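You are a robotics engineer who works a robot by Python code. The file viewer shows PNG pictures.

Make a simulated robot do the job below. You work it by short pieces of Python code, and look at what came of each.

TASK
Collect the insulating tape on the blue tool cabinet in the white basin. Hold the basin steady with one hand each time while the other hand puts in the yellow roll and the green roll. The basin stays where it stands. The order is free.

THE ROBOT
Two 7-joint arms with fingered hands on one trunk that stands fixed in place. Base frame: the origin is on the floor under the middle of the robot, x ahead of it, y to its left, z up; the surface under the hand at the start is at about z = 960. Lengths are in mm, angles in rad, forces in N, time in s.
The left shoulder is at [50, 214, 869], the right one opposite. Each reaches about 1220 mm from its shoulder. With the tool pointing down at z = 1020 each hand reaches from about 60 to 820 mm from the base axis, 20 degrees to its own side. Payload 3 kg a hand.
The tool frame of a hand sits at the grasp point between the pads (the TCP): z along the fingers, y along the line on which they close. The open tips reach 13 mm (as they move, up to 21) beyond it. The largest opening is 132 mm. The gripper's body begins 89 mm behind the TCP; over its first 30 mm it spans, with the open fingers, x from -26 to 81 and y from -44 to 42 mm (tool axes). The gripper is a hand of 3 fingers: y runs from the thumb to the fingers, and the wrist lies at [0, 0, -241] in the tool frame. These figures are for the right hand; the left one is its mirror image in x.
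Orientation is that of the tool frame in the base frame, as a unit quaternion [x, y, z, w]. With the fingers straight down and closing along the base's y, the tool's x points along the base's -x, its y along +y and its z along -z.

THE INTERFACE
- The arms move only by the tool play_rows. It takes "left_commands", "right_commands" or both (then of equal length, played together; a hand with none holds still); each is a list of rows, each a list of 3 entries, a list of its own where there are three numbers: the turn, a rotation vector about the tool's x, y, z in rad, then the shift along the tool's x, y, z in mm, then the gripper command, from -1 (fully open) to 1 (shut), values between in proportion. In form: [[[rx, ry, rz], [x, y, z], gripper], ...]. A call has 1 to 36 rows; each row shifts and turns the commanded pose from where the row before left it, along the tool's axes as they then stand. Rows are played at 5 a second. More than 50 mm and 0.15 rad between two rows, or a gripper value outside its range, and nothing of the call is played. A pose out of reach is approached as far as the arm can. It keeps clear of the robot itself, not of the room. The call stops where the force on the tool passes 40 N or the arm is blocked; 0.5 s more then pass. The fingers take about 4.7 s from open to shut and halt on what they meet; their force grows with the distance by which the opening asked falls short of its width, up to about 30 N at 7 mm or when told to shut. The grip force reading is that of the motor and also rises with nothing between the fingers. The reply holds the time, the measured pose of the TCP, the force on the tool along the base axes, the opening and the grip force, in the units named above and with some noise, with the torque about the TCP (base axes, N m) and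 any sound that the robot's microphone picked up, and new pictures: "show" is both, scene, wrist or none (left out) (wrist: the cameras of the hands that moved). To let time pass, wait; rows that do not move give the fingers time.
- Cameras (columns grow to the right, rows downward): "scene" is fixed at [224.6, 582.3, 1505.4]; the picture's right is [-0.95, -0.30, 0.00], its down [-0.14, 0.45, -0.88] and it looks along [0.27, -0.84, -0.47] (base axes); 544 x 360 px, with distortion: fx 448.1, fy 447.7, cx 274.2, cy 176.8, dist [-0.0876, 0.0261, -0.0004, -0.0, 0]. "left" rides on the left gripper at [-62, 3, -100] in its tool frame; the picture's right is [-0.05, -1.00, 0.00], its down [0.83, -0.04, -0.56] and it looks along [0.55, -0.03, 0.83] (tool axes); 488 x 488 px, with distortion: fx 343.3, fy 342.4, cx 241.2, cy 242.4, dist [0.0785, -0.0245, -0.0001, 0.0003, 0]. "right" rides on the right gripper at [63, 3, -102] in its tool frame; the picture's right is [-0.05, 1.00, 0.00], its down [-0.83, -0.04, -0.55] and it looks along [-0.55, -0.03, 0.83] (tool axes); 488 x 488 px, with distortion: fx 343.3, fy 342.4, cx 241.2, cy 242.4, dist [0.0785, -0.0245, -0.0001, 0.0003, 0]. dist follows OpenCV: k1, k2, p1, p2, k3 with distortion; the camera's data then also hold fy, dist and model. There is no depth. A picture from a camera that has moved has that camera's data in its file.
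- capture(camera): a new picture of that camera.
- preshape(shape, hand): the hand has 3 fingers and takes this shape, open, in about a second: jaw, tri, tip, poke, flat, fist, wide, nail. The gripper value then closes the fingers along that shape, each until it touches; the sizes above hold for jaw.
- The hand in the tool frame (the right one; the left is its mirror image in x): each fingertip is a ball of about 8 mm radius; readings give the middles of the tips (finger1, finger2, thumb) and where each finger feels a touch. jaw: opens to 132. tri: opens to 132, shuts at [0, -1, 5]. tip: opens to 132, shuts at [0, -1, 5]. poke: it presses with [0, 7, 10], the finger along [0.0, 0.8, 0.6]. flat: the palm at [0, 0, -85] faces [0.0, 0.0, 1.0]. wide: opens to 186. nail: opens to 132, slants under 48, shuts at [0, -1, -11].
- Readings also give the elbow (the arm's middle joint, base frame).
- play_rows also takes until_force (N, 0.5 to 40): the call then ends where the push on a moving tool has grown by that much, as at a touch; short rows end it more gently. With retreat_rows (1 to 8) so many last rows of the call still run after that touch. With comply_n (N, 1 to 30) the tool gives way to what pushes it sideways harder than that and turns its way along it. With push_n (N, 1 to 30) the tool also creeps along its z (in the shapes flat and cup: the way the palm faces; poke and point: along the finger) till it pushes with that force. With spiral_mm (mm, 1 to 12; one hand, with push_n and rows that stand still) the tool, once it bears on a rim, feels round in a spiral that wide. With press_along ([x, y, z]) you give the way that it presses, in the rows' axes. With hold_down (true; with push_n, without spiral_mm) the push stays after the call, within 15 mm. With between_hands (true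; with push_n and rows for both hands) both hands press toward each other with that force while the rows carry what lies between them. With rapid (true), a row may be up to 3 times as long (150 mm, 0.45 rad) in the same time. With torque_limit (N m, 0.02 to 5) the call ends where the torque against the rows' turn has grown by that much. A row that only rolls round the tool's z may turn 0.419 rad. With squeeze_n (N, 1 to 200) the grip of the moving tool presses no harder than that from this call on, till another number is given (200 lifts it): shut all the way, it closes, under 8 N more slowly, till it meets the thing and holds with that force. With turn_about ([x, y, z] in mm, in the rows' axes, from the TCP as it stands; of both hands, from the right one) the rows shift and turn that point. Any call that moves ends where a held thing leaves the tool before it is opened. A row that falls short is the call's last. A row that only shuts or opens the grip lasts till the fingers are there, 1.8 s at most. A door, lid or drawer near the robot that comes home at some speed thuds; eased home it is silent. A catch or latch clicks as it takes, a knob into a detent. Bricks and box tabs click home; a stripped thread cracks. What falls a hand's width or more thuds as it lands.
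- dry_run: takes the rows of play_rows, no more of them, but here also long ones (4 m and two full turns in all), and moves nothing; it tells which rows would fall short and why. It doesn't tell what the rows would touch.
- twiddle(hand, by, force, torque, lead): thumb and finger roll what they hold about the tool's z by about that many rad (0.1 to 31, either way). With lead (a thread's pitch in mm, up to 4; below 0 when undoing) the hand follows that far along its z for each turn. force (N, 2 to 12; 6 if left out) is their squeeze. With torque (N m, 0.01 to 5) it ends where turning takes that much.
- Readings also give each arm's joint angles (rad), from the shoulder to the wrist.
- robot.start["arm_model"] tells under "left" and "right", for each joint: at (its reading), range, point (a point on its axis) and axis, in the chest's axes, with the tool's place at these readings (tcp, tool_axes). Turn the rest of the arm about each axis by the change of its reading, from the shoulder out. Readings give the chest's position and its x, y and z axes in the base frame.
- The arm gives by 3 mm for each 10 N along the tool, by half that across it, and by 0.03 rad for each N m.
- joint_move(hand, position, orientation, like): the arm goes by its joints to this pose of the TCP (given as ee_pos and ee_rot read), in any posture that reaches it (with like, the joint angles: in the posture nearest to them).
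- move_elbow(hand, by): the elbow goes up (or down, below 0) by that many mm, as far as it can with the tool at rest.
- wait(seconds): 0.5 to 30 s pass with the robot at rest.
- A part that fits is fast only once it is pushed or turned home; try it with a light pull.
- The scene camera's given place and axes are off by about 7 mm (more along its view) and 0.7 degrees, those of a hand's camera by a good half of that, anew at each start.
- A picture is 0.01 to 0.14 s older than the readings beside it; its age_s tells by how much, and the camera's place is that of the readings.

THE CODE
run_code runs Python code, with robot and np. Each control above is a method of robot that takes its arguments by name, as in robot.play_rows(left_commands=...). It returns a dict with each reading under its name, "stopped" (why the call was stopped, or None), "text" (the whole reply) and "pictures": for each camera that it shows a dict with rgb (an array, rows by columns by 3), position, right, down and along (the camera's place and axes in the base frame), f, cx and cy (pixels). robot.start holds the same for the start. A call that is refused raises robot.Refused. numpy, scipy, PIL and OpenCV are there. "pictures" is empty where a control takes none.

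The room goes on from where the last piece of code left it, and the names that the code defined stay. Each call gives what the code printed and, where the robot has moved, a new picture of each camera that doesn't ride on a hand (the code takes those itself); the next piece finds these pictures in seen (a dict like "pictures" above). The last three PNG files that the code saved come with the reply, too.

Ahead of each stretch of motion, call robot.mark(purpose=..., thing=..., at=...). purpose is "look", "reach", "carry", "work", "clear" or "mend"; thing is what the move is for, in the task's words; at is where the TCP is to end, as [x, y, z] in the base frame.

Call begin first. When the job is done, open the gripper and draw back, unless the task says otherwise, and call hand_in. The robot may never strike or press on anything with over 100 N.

Request:
begin()

```text
The code runs in /workdir/runs/start0.
clock: 0.0
left_ee_pos: [436.7, -11.5, 1221.1]
left_ee_rot: [0.21, 0.978, 0.0, -0.001]
left_wrist_force: [0.0, 0.1, -0.2]
left_ft_torque: [-0.02, 0.02, 0.02]
left_grip_width: 131.7
left_grasp_force: 0.1
left_shape: jaw
left_fingertips: [[-12.4, 73.6, 4.7], [11.2, 74.2, 4.5], [0.5, -75.4, 4.4]]
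left_joint angles: [-0.515, 0.058, -0.007, 0.264, 0.012, 0.637, 1.67]
left_elbow: [219.7, 110.8, 1494.2]
right_ee_pos: [353.5, -401.9, 1269.5]
right_ee_rot: [0.21, 0.978, 0.0, 0.0]
right_wrist_force: [0.6, 0.1, -0.4]
right_ft_torque: [0.01, 0.0, 0.01]
right_grip_width: 131.8
right_grasp_force: 0.0
right_shape: jaw
right_fingertips: [[12.1, 74.5, 4.7], [-12.4, 74.0, 5.2], [0.5, -74.7, 4.7]]
right_joint angles: [0.646, -0.007, -0.038, 0.281, 0.086, 0.681, -1.756]
right_elbow: [148.1, -257.0, 1522.0]
chest position: [0.5, -0.6, 953.0]
chest axes: [[1.0, 0.0, 0.0], [0.0, 1.0, 0.0], [0.0, 0.0, 1.0]]
at 0 s; pictures: scene
```

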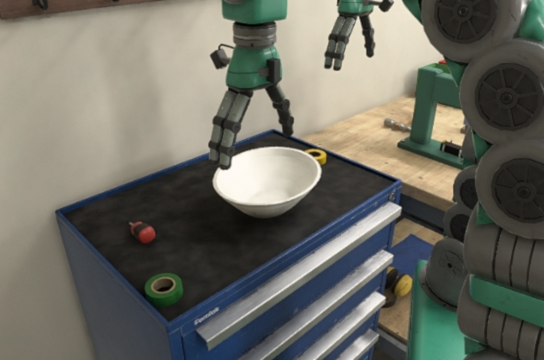

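```python
import cv2, json
from PIL import Image
print(robot.start.keys())
print(robot.start['text'])
print(robot.start['arm_model'])
P={}
for c in ['scene','left','right']:
    r=robot.capture(camera=c)
    p=r['pictures'][c]; P[c]=p
    print(c,{k:v for k,v in p.items() if k!='rgb'})
    im=Image.fromarray(p['rgb']); im=im.resize((im.width*2,im.height*2),Image.LANCZOS); im.save(c+'.png')
```

```text
dict_keys(['stopped', 'text', 'clock', 'left_ee_pos', 'left_ee_rot', 'left_wrist_force', 'left_ft_torque', 'left_grip_width', 'left_grasp_force', 'left_shape', 'left_fingertips', 'left_joint angles', 'left_elbow', 'right_ee_pos', 'right_ee_rot', 'right_wrist_force', 'right_ft_torque', 'right_grip_width', 'right_grasp_force', 'right_shape', 'right_fingertips', 'right_joint angles', 'right_elbow', 'chest position', 'chest axes', 'pictures', 'arm_model'])
clock: 0.0
left_ee_pos: [436.7, -11.5, 1221.1]
left_ee_rot: [0.21, 0.978, 0.0, -0.001]
left_wrist_force: [0.0, 0.1, -0.2]
left_ft_torque: [-0.02, 0.02, 0.02]
left_grip_width: 131.7
left_grasp_force: 0.1
left_shape: jaw
left_fingertips: [[-12.4, 73.6, 4.7], [11.2, 74.2, 4.5], [0.5, -75.4, 4.4]]
left_joint angles: [-0.515, 0.058, -0.007, 0.264, 0.012, 0.637, 1.67]
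left_elbow: [219.7, 110.8, 1494.2]
right_ee_pos: [353.5, -401.9, 1269.5]
right_ee_rot: [0.21, 0.978, 0.0, 0.0]
right_wrist_force: [0.6, 0.1, -0.4]
right_ft_torque: [0.01, 0.0, 0.01]
right_grip_width: 131.8
right_grasp_force: 0.0
right_shape: jaw
right_fingertips: [[12.1, 74.5, 4.7], [-12.4, 74.0, 5.2], [0.5, -74.7, 4.7]]
right_joint angles: [0.646, -0.007, -0.038, 0.281, 0.086, 0.681, -1.756]
right_elbow: [148.1, -257.0, 1522.0]
chest position: [0.5, -0.6, 953.0]
chest axes: [[1.0, 0.0, 0.0], [0.0, 1.0, 0.0], [0.0, 0.0, 1.0]]
{'left': {'at': [-0.5154, 0.05847, -0.00611, 0.2632, 0.01292, 0.63774, 1.66993], 'range': [[-2.46091, 2.46091], [-0.41888, 0.64577], [-0.62832, 0.62832], [-0.29671, 0.64577], [-2.86234, 2.86234], [-0.68068, 0.68068], [-3.00197, 3.00197]], 'point': [[50.0, 213.8, -85.0], [61.5, 207.2, 150.9], [84.3, 193.8, 300.1], [218.9, 113.8, 544.2], [280.8, 78.2, 569.7], [436.2, -11.2, 508.8], [436.2, -11.2, 448.8]], 'axis': [[0.0, 0.0, 1.0], [1.4785, 2.6104, 0.0], [-1.7136, 0.9705, 0.3489], [1.9786, 3.476, 0.0484], [-0.8165, 0.4695, -0.3359], [1.4953, 2.6008, -0.0001], [-0.0001, 0.0001, 1.0]], 'slides': [False, False, False, False, False, False, False], 'tcp': [436.2, -11.2, 267.4], 'tool_axes': [[-0.912, 0.4102, -0.0001], [0.4102, 0.912, -0.0001], [0.0001, -0.0001, -1.0]]}, 'right': {'at': [0.64595, -0.0075, -0.0384, 0.28013, 0.08622, 0.68085, -1.75667], 'range': [[-2.46091, 2.46091], [-0.41888, 0.64577], [-0.62832, 0.62832], [-0.29671, 0.64577], [-2.86234, 2.86234], [-0.68068, 0.68068], [-3.00197, 3.00197]], 'point': [[50.0, -213.7, -85.0], [48.6, -212.7, 151.5], [47.6, -208.3, 302.9], [149.0, -259.4, 568.0], [204.3, -298.0, 602.4], [352.1, -400.9, 557.5], [352.1, -400.9, 497.5]], 'axis': [[0.0, 0.0, -1.0], [1.806, 2.3955, 0.0], [1.5966, -1.2037, 0.0453], [2.4064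, 3.1804, -0.3068], [0.731, -0.5093, 0.4541], [1.7149, 2.4615, 0.0001], [-0.0002, 0.0002, -1.0]], 'slides': [False, False, False, False, False, False, False], 'tcp': [352.1, -400.9, 316.2], 'tool_axes': [[-0.912, 0.4102, 0.0003], [0.4102, 0.912, 0.0001], [-0.0002, 0.0002, -1.0]]}}
scene {'position': array([ 224.6,  582.3, 1505.4]), 'right': array([-0.9535, -0.3014,  0.    ]), 'down': array([-0.1424,  0.4505, -0.8814]), 'along': array([ 0.2656, -0.8404, -0.4724]), 'f': 448.1, 'cx': 274.2, 'cy': 176.8, 'fy': 447.7, 'dist': array([-0.0876,  0.0261, -0.0004, -0.    ,  0.    ]), 'model': 'radial', 'age_s': 0.031}
left {'position': array([ 495. ,  -34.3, 1321.9]), 'right': array([-0.3621, -0.9322,  0.0011]), 'down': array([-0.7752,  0.3018,  0.5551]), 'along': array([-0.5177,  0.2001, -0.8318]), 'f': 343.3, 'cx': 241.2, 'cy': 242.4, 'fy': 342.4, 'dist': array([ 0.0785, -0.0245, -0.0001,  0.0003,  0.    ]), 'model': 'radial', 'age_s': 0.029}
right {'position': array([ 295.7, -372.7, 1372.8]), 'right': array([0.4578, 0.8891, 0.001 ]), 'down': array([ 0.7393, -0.3813,  0.5549]), 'along': array([ 0.4937, -0.2533, -0.8319]), 'f': 343.3, 'cx': 241.2, 'cy': 242.4, 'fy': 342.4, 'dist': array([ 0.0785, -0.0245, -0.0001,  0.0003,  0.    ]), 'model': 'radial', 'age_s': 0.017}
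at 0 s; pictures: scene.png, left.png, right.png
```

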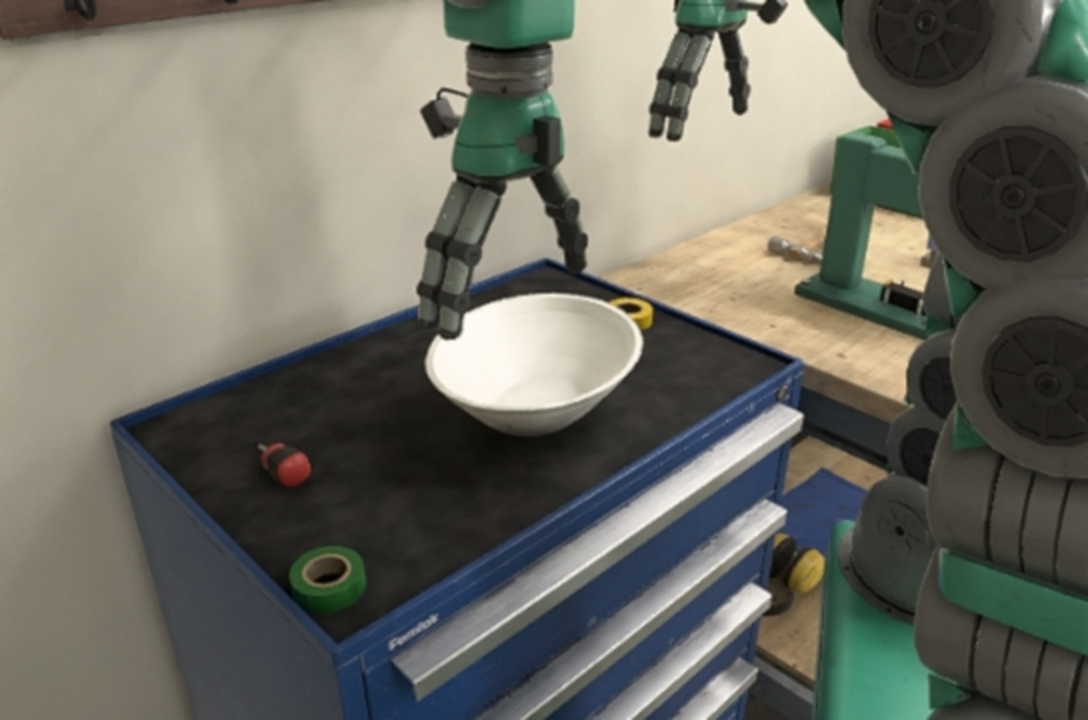

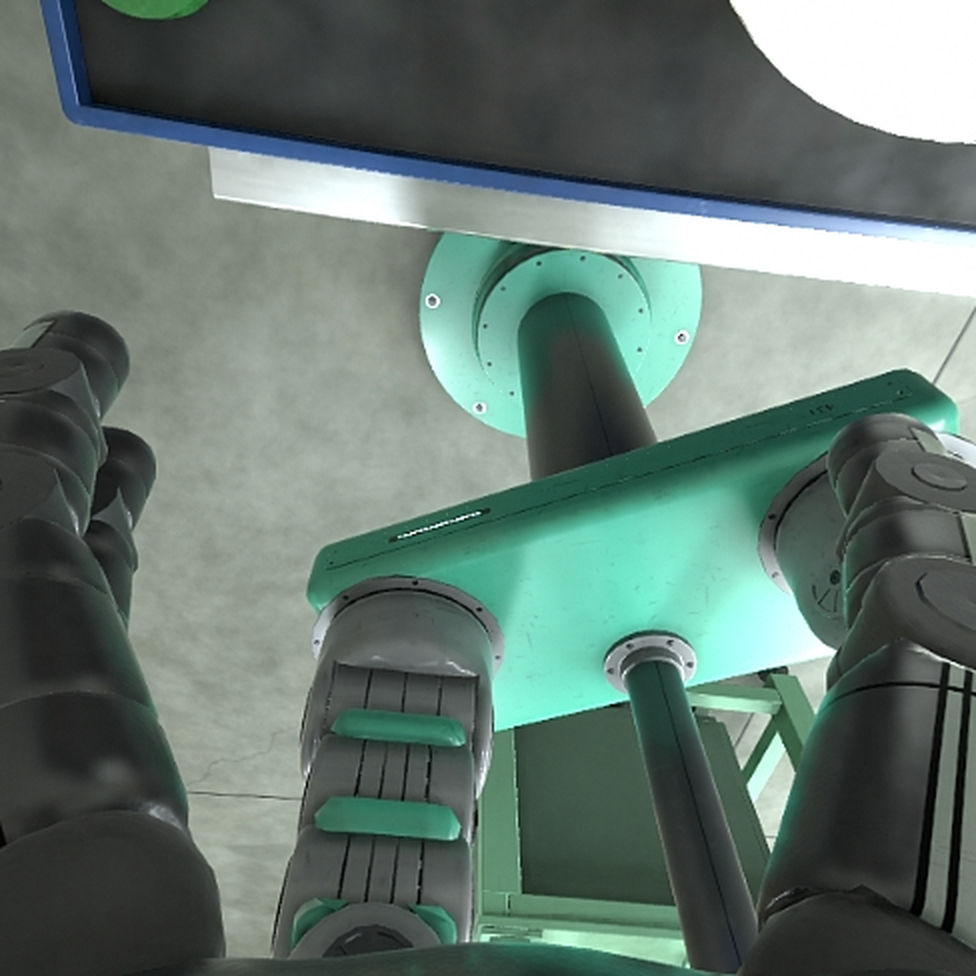

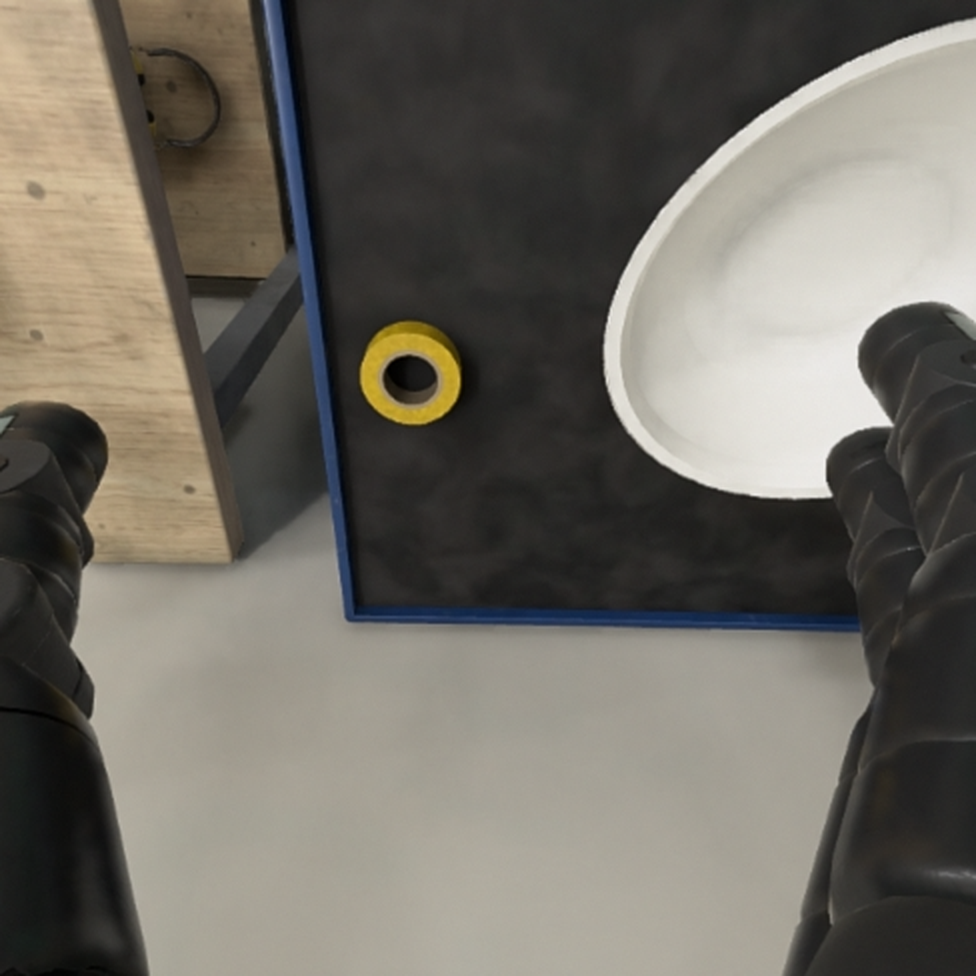

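```python
from scipy.spatial.transform import Rotation as R
def KD(p): return np.array([[p['f'],0,p['cx']],[0,p['fy'],p['cy']],[0,0,1.]]), np.array(p['dist'],float)
def ray(p,uv):
    K,D=KD(p)
    n=cv2.undistortPoints(np.array(uv,float).reshape(-1,1,2),K,D).reshape(-1,2)
    d=n[:,:1]*p['right']+n[:,1:]*p['down']+p['along']
    return d/np.linalg.norm(d,axis=1,keepdims=True)
def onz(p,uv,z):
    d=ray(p,uv); t=(z-p['position'][2])/d[:,2]
    return p['position']+d*t[:,None]
def proj(p,X):
    X=np.array(X,float).reshape(-1,3)-p['position']
    Xc=np.stack([X@p['right'],X@p['down'],X@p['along']],1)
    K,D=KD(p)
    return cv2.projectPoints(Xc,np.zeros(3),np.zeros(3),K,D)[0].reshape(-1,2)
def tri(obs):
    A=np.zeros((3,3));b=np.zeros(3)
    for p,uv in obs:
        d=ray(p,uv)[0];M=np.eye(3)-np.outer(d,d);A+=M;b+=M@p['position']
    X=np.linalg.solve(A,b)
    return X,[np.linalg.norm(np.cross(X-p['position'],ray(p,uv)[0])) for p,uv in obs]
def crop(p,box,s,name,grid=10):
    x0,y0,x1,y1=box
    im=cv2.resize(p['rgb'][y0:y1,x0:x1],None,fx=s,fy=s,interpolation=cv2.INTER_CUBIC).copy()
    if grid:
        for x in range((x0//grid+1)*grid,x1,grid):
            X=int((x-x0+.5)*s); cv2.line(im,(X,0),(X,8),(255,0,255),1); cv2.putText(im,str(x),(X-12,20),0,0.4,(255,0,255),1)
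        for y in range((y0//grid+1)*grid,y1,grid):
            Y=int((y-y0+.5)*s); cv2.line(im,(0,Y),(8,Y),(255,0,255),1); cv2.putText(im,str(y),(10,Y+4),0,0.4,(255,0,255),1)
    Image.fromarray(im).save(name)
np.set_printoptions(precision=1,suppress=True)
def h(u,v): return [(u-.5)/2,(v-.5)/2]
print('far right corner',tri([(P['scene'],h(548,260)),(P['right'],h(346,620))]))
print('near left corner',tri([(P['scene'],h(337,653)),(P['left'],h(73,120))]))
print('yellow',tri([(P['scene'],h(630,305)),(P['right'],h(411,379))]))
for z in (960,970):
  print(z,onz(P['scene'],[h(548,260),h(337,653),h(803,362),h(112,423)],z))
print('green',onz(P['scene'],[h(327,570)],985))
print('red',onz(P['scene'],[h(288,465)],975))
# average several scene frames
def avg(c,n=8):
    ps=[robot.capture(camera=c)['pictures'][c] for i in range(n)]
    p=dict(ps[-1]); p['rgb']=np.mean([q['rgb'].astype(float) for q in ps],0).round().astype(np.uint8)
    for k in ['position','right','down','along']: p[k]=np.mean([q[k] for q in ps],0)
    return p
for c in P: P[c]=avg(c)
crop(P['scene'],(195,130,345,230),7,'a.png')
crop(P['scene'],(110,205,210,330),8,'b.png')
crop(P['right'],(150,130,260,240),8,'c.png')
```

```text
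far right corner (array([ 611. , -656.9,  970.1]), [np.float64(8.441916540169197), np.float64(8.441916540169217)])
near left corner (array([528.9, 152.6, 968.2]), [np.float64(6.199886559084626), np.float64(6.19988655908446)])
yellow (array([ 441.9, -492.2,  992.3]), [np.float64(8.302121389252122), np.float64(8.302121389252193)])
960 [[ 629.  -692.5  960. ]
 [ 540.2  147.   960. ]
 [ 215.6 -465.3  960. ]
 [ 958.5  -77.1  960. ]]
970 [[ 621.6 -669.1  970. ]
 [ 534.4  155.   970. ]
 [ 215.8 -446.   970. ]
 [ 945.1  -65.   970. ]]
green [[580.1  86.2 985. ]]
red [[705.2 -51.  975. ]]
at 0 s; pictures: a.png, b.png, c.png
```

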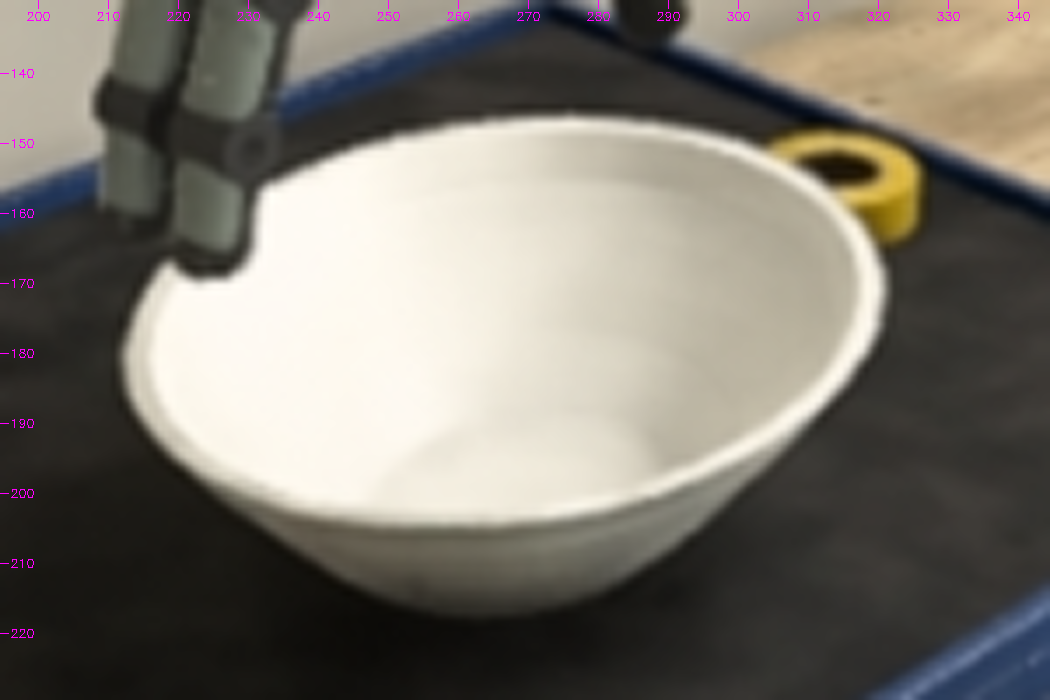

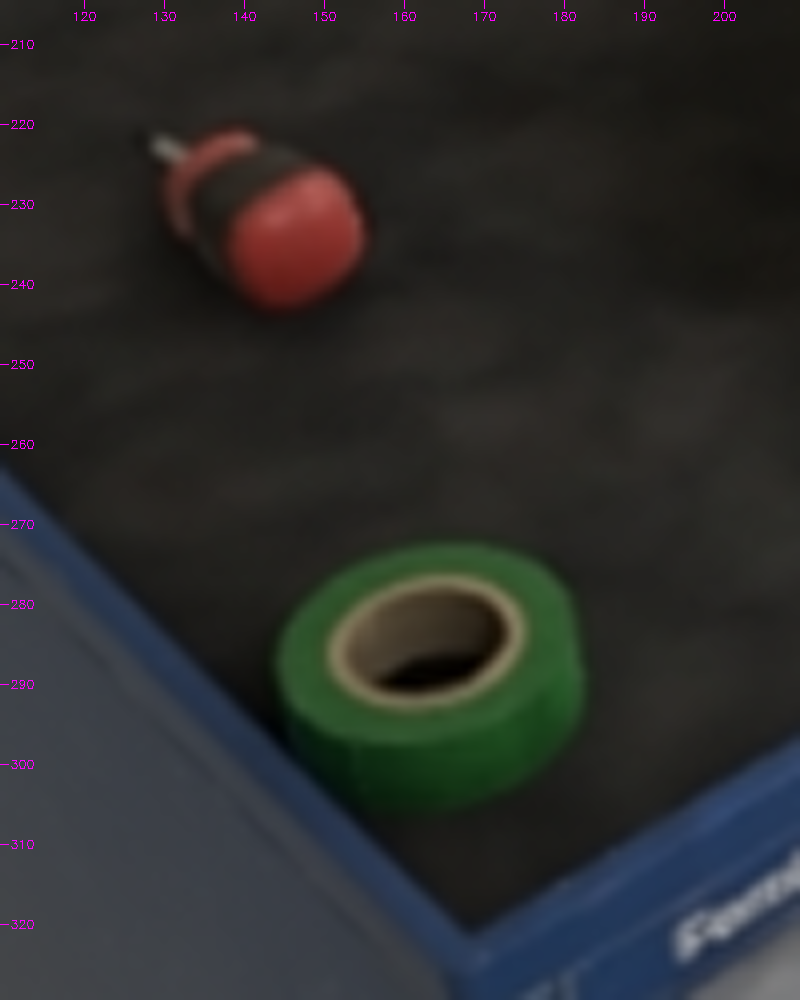

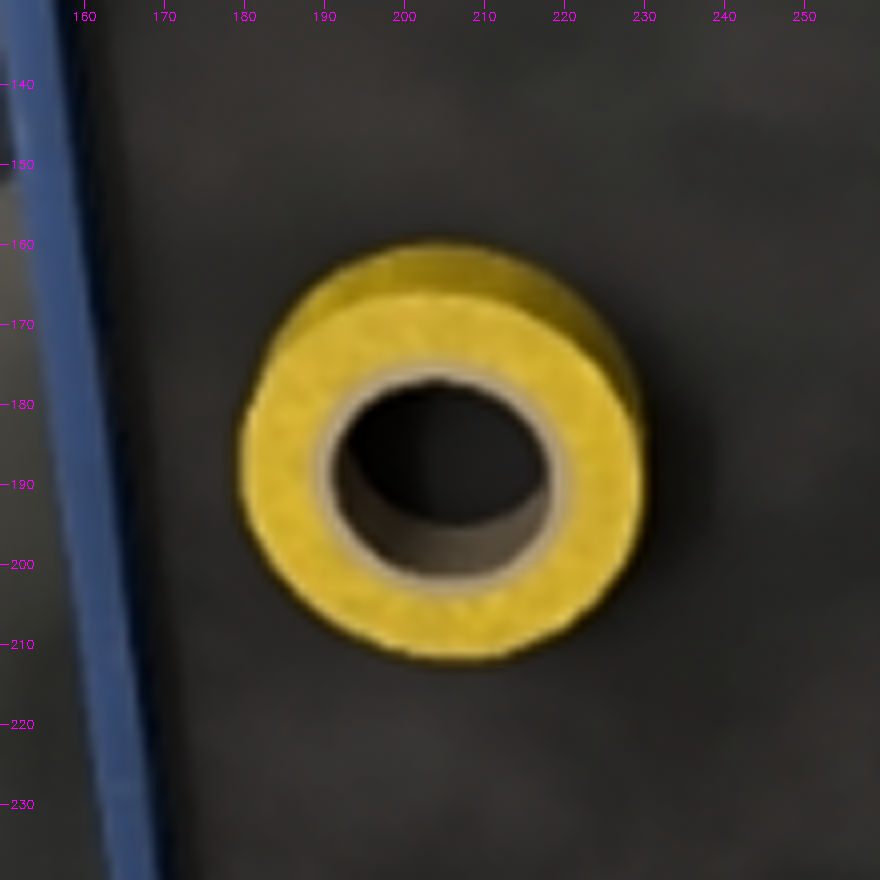

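```python
S=robot.start
def T(r,hand): return np.array(r[hand+'_ee_pos'],float), R.from_quat(r[hand+'_ee_rot'])
def tipsW(r,hand):
    p,q=T(r,hand); return p+q.apply(np.array(r[hand+'_fingertips'],float))
def overlay(p,pts_list,name,s=2,box=None,circ=None):
    if box is None: box=(0,0,p['rgb'].shape[1],p['rgb'].shape[0])
    x0,y0,x1,y1=box
    im=cv2.resize(p['rgb'][y0:y1,x0:x1],None,fx=s,fy=s,interpolation=cv2.INTER_CUBIC).copy()
    cols=[(255,0,0),(0,255,255),(255,0,255),(0,255,0),(255,128,0)]
    for i,pts in enumerate(pts_list):
        for u,v in pts:
            if abs(u)<5000 and abs(v)<5000: cv2.circle(im,(int(round((u-x0+.5)*s-.5)),int(round((v-y0+.5)*s-.5))),1,cols[i%5],-1)
    if circ is not None:
        for X,rad in circ:
            d=X-p['position'];d/=np.linalg.norm(d);a=np.cross(d,[0.3,0.5,1]);a/=np.linalg.norm(a);b=np.cross(d,a)
            t=np.linspace(0,2*np.pi,50)[:,None]
            for u,v in proj(p,X+rad*(a*np.cos(t)+b*np.sin(t))):
                cv2.circle(im,(int(round((u-x0+.5)*s-.5)),int(round((v-y0+.5)*s-.5))),1,(255,0,0),-1)
    Image.fromarray(im).save(name)
tl,tr=tipsW(S,'left'),tipsW(S,'right')
overlay(P['scene'],[],'a.png',s=5,box=(195,0,400,180),circ=[(x,8) for x in list(tl)+list(tr)])
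overlay(P['left'],[],'b.png',circ=[(x,8) for x in tl])
overlay(P['right'],[],'c.png',circ=[(x,8) for x in tr])
```

```text
at 0 s; pictures: a.png, b.png, c.png
```

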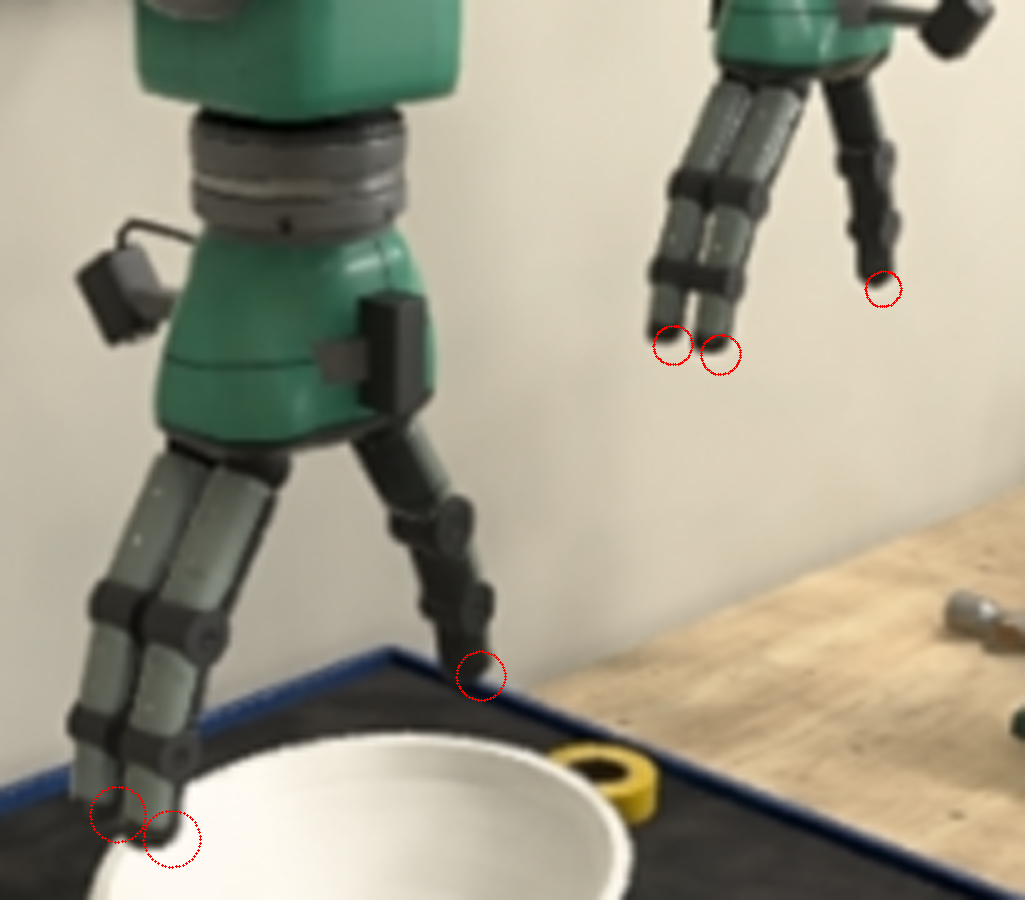

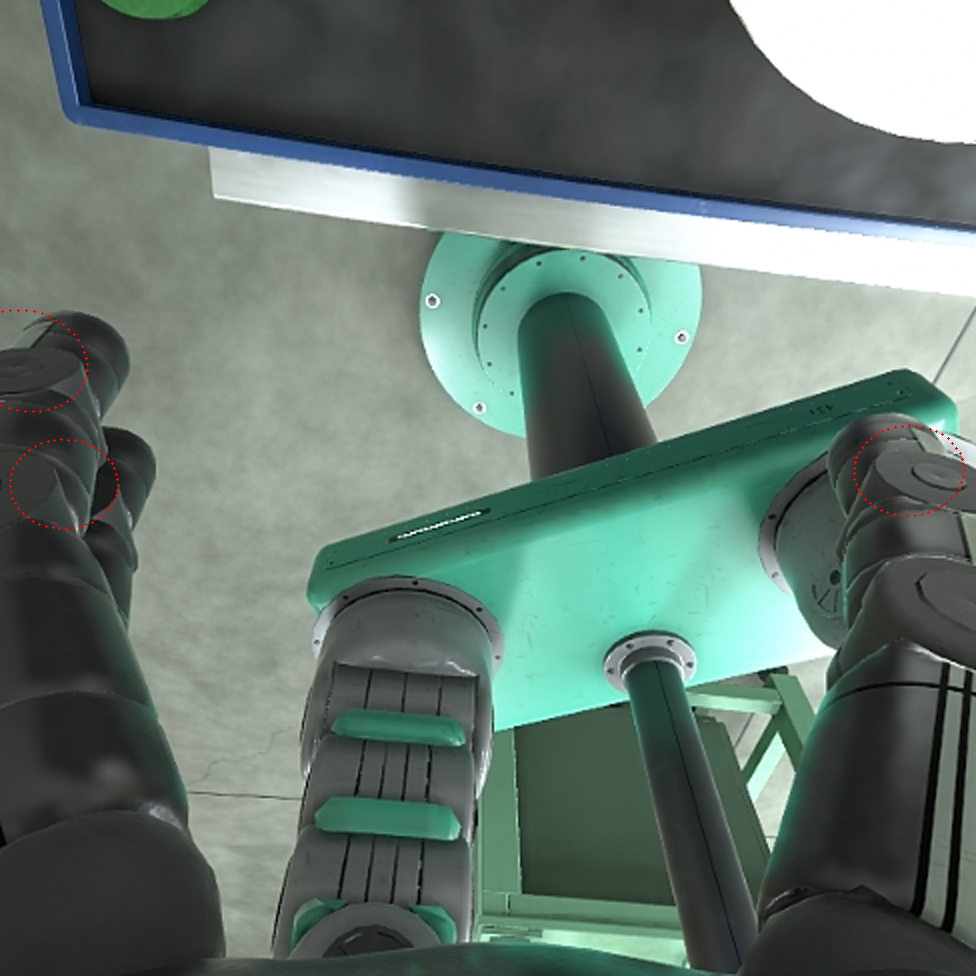

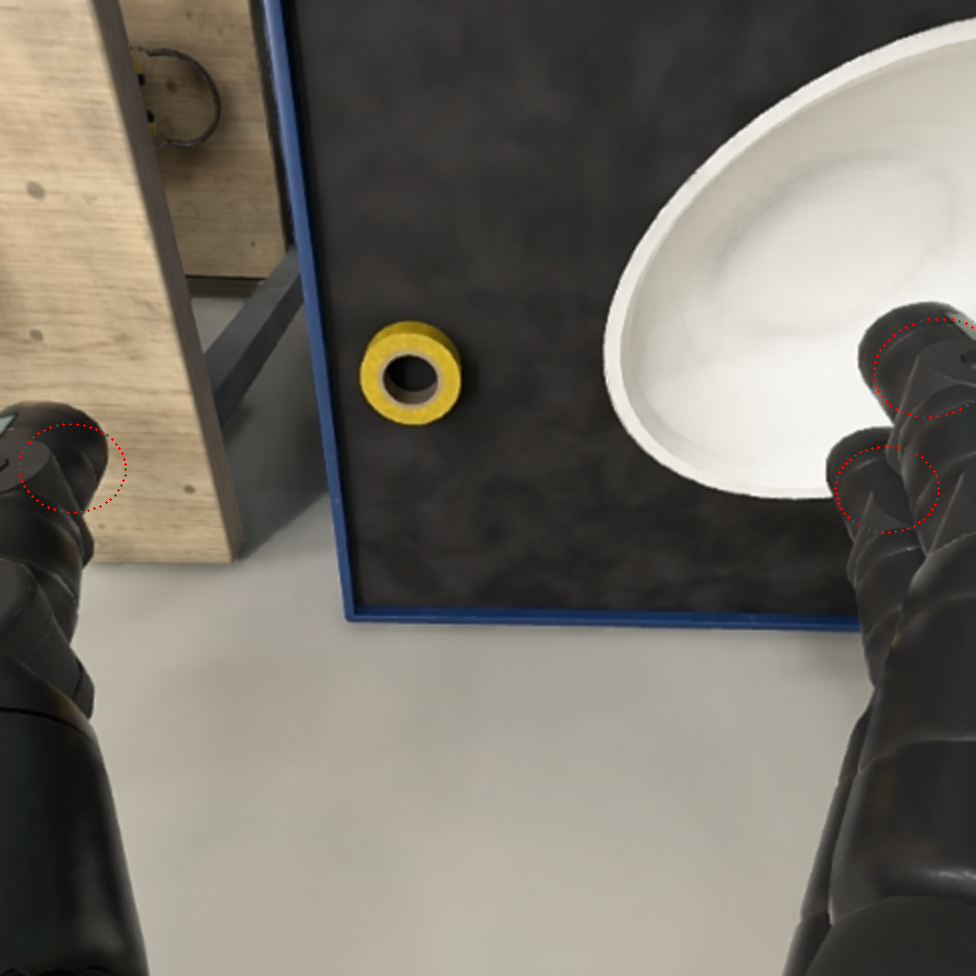

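```python
from scipy.ndimage import map_coordinates, gaussian_filter1d
from scipy.interpolate import splprep, splev
def refine(p,pts,n=20,w=2.5,closed=False):
    pts=np.array(pts,float)
    if closed: pts=np.vstack([pts,pts[:1]])
    k=min(3,len(pts)-1)
    tck,u=splprep(pts.T,s=0,k=k,per=closed)
    t=np.linspace(0,1,n,endpoint=not closed)
    c=np.array(splev(t,tck)).T; d=np.array(splev(t,tck,der=1)).T; d/=np.linalg.norm(d,axis=1,keepdims=True)
    nr=np.stack([-d[:,1],d[:,0]],1); out=[]
    s=np.arange(-w-1,w+1.01,0.1)
    for ci,ni in zip(c,nr):
        xy=ci+s[:,None]*ni
        v=np.stack([map_coordinates(p['rgb'][...,ch].astype(float),[xy[:,1],xy[:,0]],order=1,mode='nearest') for ch in range(3)],1)
        g=np.linalg.norm(gaussian_filter1d(v,6,axis=0,order=1,mode='nearest'),axis=1)
        g[np.abs(s)>w]=0
        i=g.argmax()
        if abs(s[i])<w-0.15: out.append(xy[i])
    return np.array(out)
def Z(pts,s,o=(0,0)): return (np.array(pts,float)+.5)/s-.5+np.array(o)
P0=dict(P)
OBS=[]  # (cam, picture, feature, points)
def add(c,p,f,pts): OBS.append((c,p,f,np.array(pts)))
s,l,r_=P0['scene'],P0['left'],P0['right']
add('right',r_,'rim',refine(r_,Z([(970,19),(900,39),(820,77),(740,131),(670,200),(622,275),(604,350),(612,405),(650,455),(720,488),(780,498),(822,497)],2),30))
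add('left',l,'rim',refine(l,Z([(732,5),(760,52),(810,97),(880,128),(970,144)],2),14))
add('scene',s,'rim',refine(s,Z([(275,178),(400,133),(560,113),(690,124),(750,141)],7,(195,130)),12,1.5))
add('scene',s,'rim',refine(s,Z([(880,255),(887,290),(875,340),(850,380)],7,(195,130)),5,1.5))
add('scene',s,'rim',refine(s,Z([(160,270),(132,320),(123,365),(140,420),(170,455)],7,(195,130)),6,1.5))
add('scene',s,'rim',refine(s,Z([(330,520),(450,529),(580,518),(700,480),(790,428)],7,(195,130)),8,1.5))
add('right',r_,'ytop',refine(r_,Z([(430,292),(530,312),(610,380),(643,480),(610,580),(540,640),(450,660),(350,636),(270,565),(239,470),(265,372),(340,312)],8,(150,130)),24,1.5,True))
add('right',r_,'ybot',refine(r_,Z([(305,300),(370,254),(440,241),(520,260),(580,305)],8,(150,130)),8,1.5))
add('scene',s,'ytop',refine(s,Z([(778,141),(830,130),(885,139),(915,158)],7,(195,130)),6,1.5))
add('scene',s,'ybot',refine(s,Z([(885,245),(905,237),(917,224)],7,(195,130)),3,1.5))
add('scene',s,'gtop',refine(s,Z([(280,645),(320,592),(390,553),(460,542),(530,558),(570,595)],8,(110,205)),12,1.5))
add('scene',s,'gtop',refine(s,Z([(300,710),(350,736),(420,742),(490,722)],8,(110,205)),7,1.5))
add('scene',s,'gbot',refine(s,Z([(390,812),(450,808),(520,778),(570,730)],8,(110,205)),8,2))
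add('scene',s,'gcore',refine(s,Z([(328,655),(365,600),(440,574),(505,590),(527,630),(495,682),(420,709),(355,696)],8,(110,205)),16,1.0,True))
add('left',l,'gbot',refine(l,Z([(106,4),(130,15),(160,19),(190,13),(205,3)],2),8,2))
# cabinet lip outer edges
add('right',r_,'back',refine(r_,Z([(360,622),(600,627),(850,632)],2),10,2))
add('right',r_,'rightedge',refine(r_,Z([(344,605),(331,510),(320,420)],2),8,2))
add('left',l,'front',refine(l,Z([(90,126),(300,160),(600,203),(960,246)],2),14,2.5))
add('left',l,'leftedge',refine(l,Z([(42,5),(52,58),(64,108)],2),6,2))
add('scene',s,'back',refine(s,Z([(125,416),(260,365),(405,310)],2),10,2))
add('scene',s,'back',refine(s,Z([(480,283),(510,271),(538,261)],2),4,2))
add('scene',s,'rightedge',refine(s,Z([(620,287),(700,319),(790,356)],2),10,2))
# fingertips
add('left',l,'tip_left_0',refine(l,Z([(75,311),(105,321),(124,342),(130,362)],2),8,2.5))
add('left',l,'tip_left_1',refine(l,Z([(112,427),(135,433),(151,450),(156,470)],2),8,2.5))
add('left',l,'tip_left_2',refine(l,Z([(828,458),(835,435),(855,419),(885,413)],2),8,2.5))
add('right',r_,'tip_right_0',refine(r_,Z([(858,355),(868,329),(893,309),(925,302)],2),8,2.5))
add('right',r_,'tip_right_1',refine(r_,Z([(826,472),(832,449),(850,433),(878,427)],2),8,2.5))
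add('right',r_,'tip_right_2',refine(r_,Z([(55,402),(82,410),(101,428),(108,450)],2),8,2.5))
for c,nm in zip(['scene','left','right'],'abc'):
    overlay(P0[c],[o[3] for o in OBS if o[0]==c],nm+'.png',s=2 if c!='scene' else 3,box=None if c!='scene' else (40,100,420,340))
```

```text
at 0 s; pictures: a.png, b.png, c.png
```

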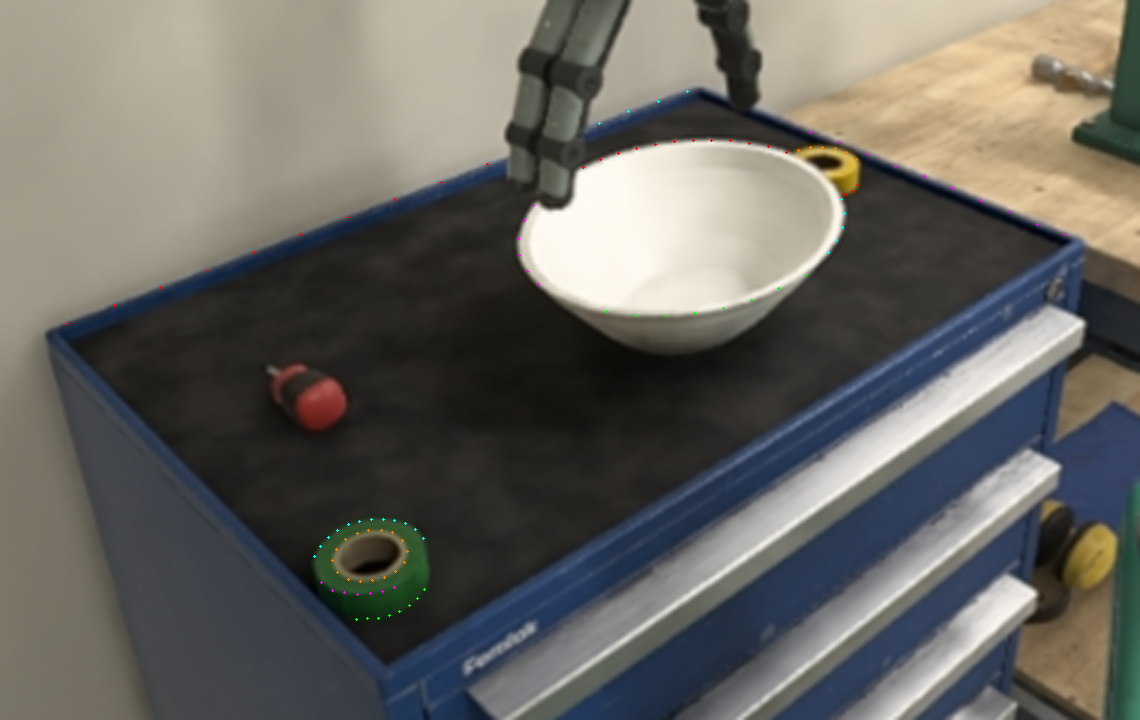

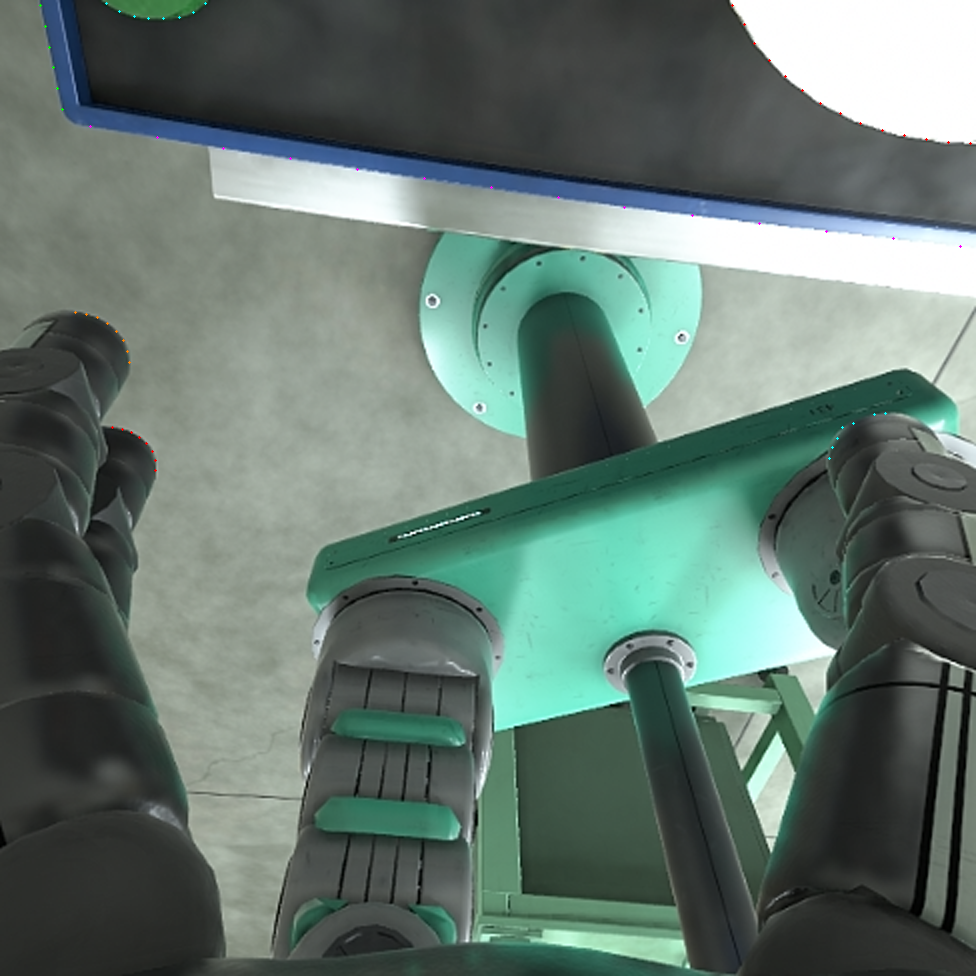

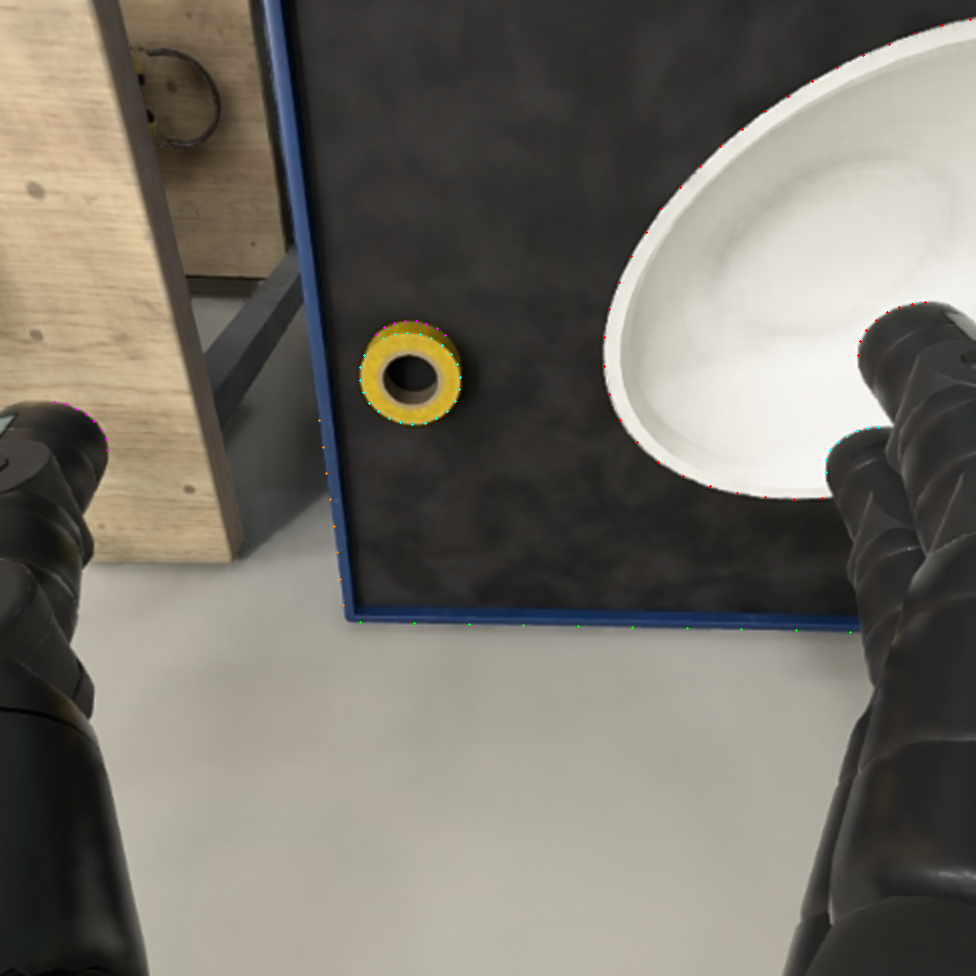

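```python
from scipy.optimize import least_squares
add('scene',s,'bbot',refine(s,Z([(400,604),(440,615),(480,619),(530,614),(580,603)],7,(195,130)),6,2))
TIPN={'right':np.array([[12,74.2,4.7],[-12,74.2,4.7],[0,-75,4.4]]),'left':np.array([[-12,74.2,4.7],[12,74.2,4.7],[0,-75,4.4]])}
rs=[robot.capture(camera='scene') for i in range(1)]
print(rs[0].keys())
TW={hd:T(S,hd)[0]+T(S,hd)[1].apply(TIPN[hd]) for hd in ('left','right')}
PTS=[('scene',s,TW['left'][0],Z([(97,795)],5,(195,0))[0]),('scene',s,TW['left'][1],Z([(150,820)],5,(195,0))[0]),('scene',s,TW['left'][2],Z([(463,661)],5,(195,0))[0]),
('scene',s,TW['right'][0],Z([(665,324)],5,(195,0))[0]),('scene',s,TW['right'][1],Z([(712,333)],5,(195,0))[0]),('scene',s,TW['right'][2],Z([(875,269)],5,(195,0))[0])]
G=dict(z0=960,zl=970,yaw=-0.42,uf=400,ub=850,vl=360,vr=-360,bx=490,by=-270,ba=135,bb=95,bth=2.0,bz=1040,bk=0.45,yx=445,yy=-500,yr=31,yh=19,gx=580,gy=86,gr=30,gh=22,gc=18,tr=8.5)
GK=list(G)
def corr(p,d):
    q=dict(p); B=np.stack([p['right'],p['down'],p['along']],1)
    q['position']=p['position']+B@d[:3]
    B2=B@R.from_rotvec(d[3:]*1e-3).as_matrix()
    q['right'],q['down'],q['along']=B2.T
    return q
tt=np.linspace(0,2*np.pi,241)
def ell(x,y,z,a,b=None,th=0):
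    b=a if b is None else b
    u,v=a*np.cos(tt),b*np.sin(tt)
    return np.stack([x+u*np.cos(th)-v*np.sin(th),y+u*np.sin(th)+v*np.cos(th),z+0*u],1)
def curve(g,f):
    U=np.array([np.cos(g['yaw']),np.sin(g['yaw']),0]);V=np.array([-U[1],U[0],0]);t=np.linspace(-.05,1.05,60)[:,None]
    def L(a,b): return (a[0]*U+a[1]*V)*(1-t)+(b[0]*U+b[1]*V)*t+[0,0,g['zl']]
    if f=='rim': return ell(g['bx'],g['by'],g['bz'],g['ba'],g['bb'],g['bth'])
    if f=='bbot': return ell(g['bx'],g['by'],g['z0'],g['ba']*g['bk'],g['bb']*g['bk'],g['bth'])
    if f=='ytop': return ell(g['yx'],g['yy'],g['z0']+g['yh'],g['yr'])
    if f=='ybot': return ell(g['yx'],g['yy'],g['z0'],g['yr'])
    if f=='gtop': return ell(g['gx'],g['gy'],g['z0']+g['gh'],g['gr'])
    if f=='gcore': return ell(g['gx'],g['gy'],g['z0']+g['gh'],g['gc'])
    if f=='gbot': return ell(g['gx'],g['gy'],g['z0'],g['gr'])
    if f=='front': return L((g['uf'],g['vl']),(g['uf'],g['vr']))
    if f=='back': return L((g['ub'],g['vl']),(g['ub'],g['vr']))
    if f=='leftedge': return L((g['uf'],g['vl']),(g['ub'],g['vl']))
    if f=='rightedge': return L((g['uf'],g['vr']),(g['ub'],g['vr']))
def nproj(p,X):
    X=X-p['position']; z=np.maximum(X@p['along'],5); return np.stack([X@p['right']/z,X@p['down']/z],1)*p['f']
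def und(p,uv):
    K,D=KD(p); return cv2.undistortPoints(np.array(uv,float).reshape(-1,1,2),K,D).reshape(-1,2)*p['f']
def sdist(c,pts):
    a=c[:-1];d=c[1:]-a;L2=(d**2).sum(1)+1e-12
    w=pts[:,None]-a[None];t=np.clip((w*d).sum(2)/L2,0,1);e=w-t[...,None]*d;D=(e**2).sum(2);i=D.argmin(1);k=np.arange(len(pts))
    return (d[i,0]*w[k,i,1]-d[i,1]*w[k,i,0])/np.sqrt(L2[i])
CI={'scene':0,'left':1,'right':2}
def unpack(x): return {c:x[6*i:6*i+6] for c,i in CI.items()},dict(zip(GK,x[18:]))
EXTRA=[]
def res(x,rep=False):
    C,g=unpack(x);out=[]
    out+=[C['scene']/np.array([5,5,8,9,9,9]),C['left']/np.array([3,3,4,5,5,5]),C['right']/np.array([3,3,4,5,5,5]),[(g['z0']-960)/6,(g['tr']-8.3)/0.5]]
    for e in EXTRA: out.append(np.atleast_1d(e(g)))
    for c,p,X,uv in PTS:
        e=(nproj(corr(p,C[c]),X[None])-und(p,uv))[0]; out.append(e/0.8)
        if rep: print('pt',e)
    for c,p,f,pts in OBS:
        if len(pts)==0: continue
        q=corr(p,C[c])
        if f.startswith('tip'):
            _,hd,i=f.split('_');X=TW[hd][int(i)]
            e=np.linalg.norm(np.cross(X-q['position'],ray(q,pts)),axis=1)-g['tr']; out.append(e/1.0)
        else:
            e=sdist(nproj(q,curve(g,f)),und(p,pts)); out.append(e/(0.6*np.sqrt(max(1,len(pts)/4))))
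        if rep: print(c,f,len(pts),'%.2f %.2f'%(e.mean(),e.std()))
    return np.concatenate(out)
X0=np.concatenate([np.zeros(18),[G[k] for k in GK]])
def fit(rep=True):
    global X0,C,G
    sol=least_squares(res,X0,x_scale='jac',loss='soft_l1',f_scale=2); X0=sol.x; C,G=unpack(X0)
    if rep: res(X0,True)
    sd=np.sqrt(np.diag(np.linalg.pinv(sol.jac.T@sol.jac)))
    print(C); print(', '.join('%s %.2f±%.1f'%(k,G[k],e) for k,e in zip(GK,sd[18:])))
fit()
FE=['rim','bbot','ytop','ybot','gtop','gbot','front','back','leftedge','rightedge']
def show(c,p,name,s=2,box=None,fe=FE):
    q=corr(p,C[c]); L=[]
    for f in fe:
        X=curve(G,f); n=nproj(q,X)/p['f']; X=X[np.linalg.norm(n,axis=1)<1.1]
        if len(X): L.append(proj(q,X[::3] if f[0] in 'ygrb' and f not in('back','rightedge') else X))
    overlay(p,L,name,s,box)
for c,nm in zip(['scene','left','right'],'abc'): show(c,P0[c],nm+'.png')
```

```text
dict_keys(['stopped', 'text', 'taken', 'pictures'])
pt [0.2 0.3]
pt [0.9 0.3]
pt [ 0.  -0.7]
pt [9.  2.3]
pt [-10.1  -1.6]
pt [-0.4  0.1]
right rim 30 -0.14 0.27
left rim 14 0.03 0.29
scene rim 12 0.15 0.10
scene rim 5 0.06 0.18
scene rim 6 0.06 0.20
scene rim 8 0.08 0.34
right ytop 23 -0.04 0.14
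right ybot 8 0.02 0.11
scene ytop 6 -0.04 0.22
scene ybot 3 0.12 0.12
scene gtop 12 -0.06 0.14
scene gtop 7 -0.05 0.13
scene gbot 8 0.03 0.11
scene gcore 16 0.02 0.18
left gbot 8 0.09 1.13
right back 10 0.07 0.13
right rightedge 8 0.01 0.26
left front 14 0.00 0.23
left leftedge 6 0.00 0.06
scene back 10 -0.04 0.08
scene back 4 -0.15 0.14
scene rightedge 10 -0.09 0.20
left tip_left_0 8 -0.19 0.32
left tip_left_1 8 0.33 0.19
left tip_left_2 7 0.07 0.21
right tip_right_0 8 -0.23 0.12
right tip_right_1 8 0.12 0.23
right tip_right_2 8 0.00 0.38
scene bbot 6 -0.01 0.18
{'scene': array([ 2.4, -1.3,  2.9, -9.6,  4.5, -5.6]), 'left': array([-2.7,  2.1, -9.7, -3. ,  6.9, -4.3]), 'right': array([ 1.7,  2.6,  0.6, -3. ,  5.1, -4.7])}
z0 960.85±2.0, zl 966.84±2.4, yaw -0.49±0.0, uf 388.05±1.1, ub 850.21±3.6, vl 389.41±2.2, vr -289.46±3.3, bx 494.54±1.1, by -247.05±1.0, ba 139.92±0.7, bb 112.61±0.7, bth 1.42±0.0, bz 1040.33±1.5, bk 0.45±0.0, yx 443.77±1.5, yy -495.59±1.6, yr 31.25±0.5, yh 18.64±1.4, gx 572.98±1.3, gy 87.26±1.4, gr 31.38±0.5, gh 18.70±1.0, gc 21.12±0.6, tr 8.51±0.4
at 0 s; pictures: a.png, b.png, c.png
```

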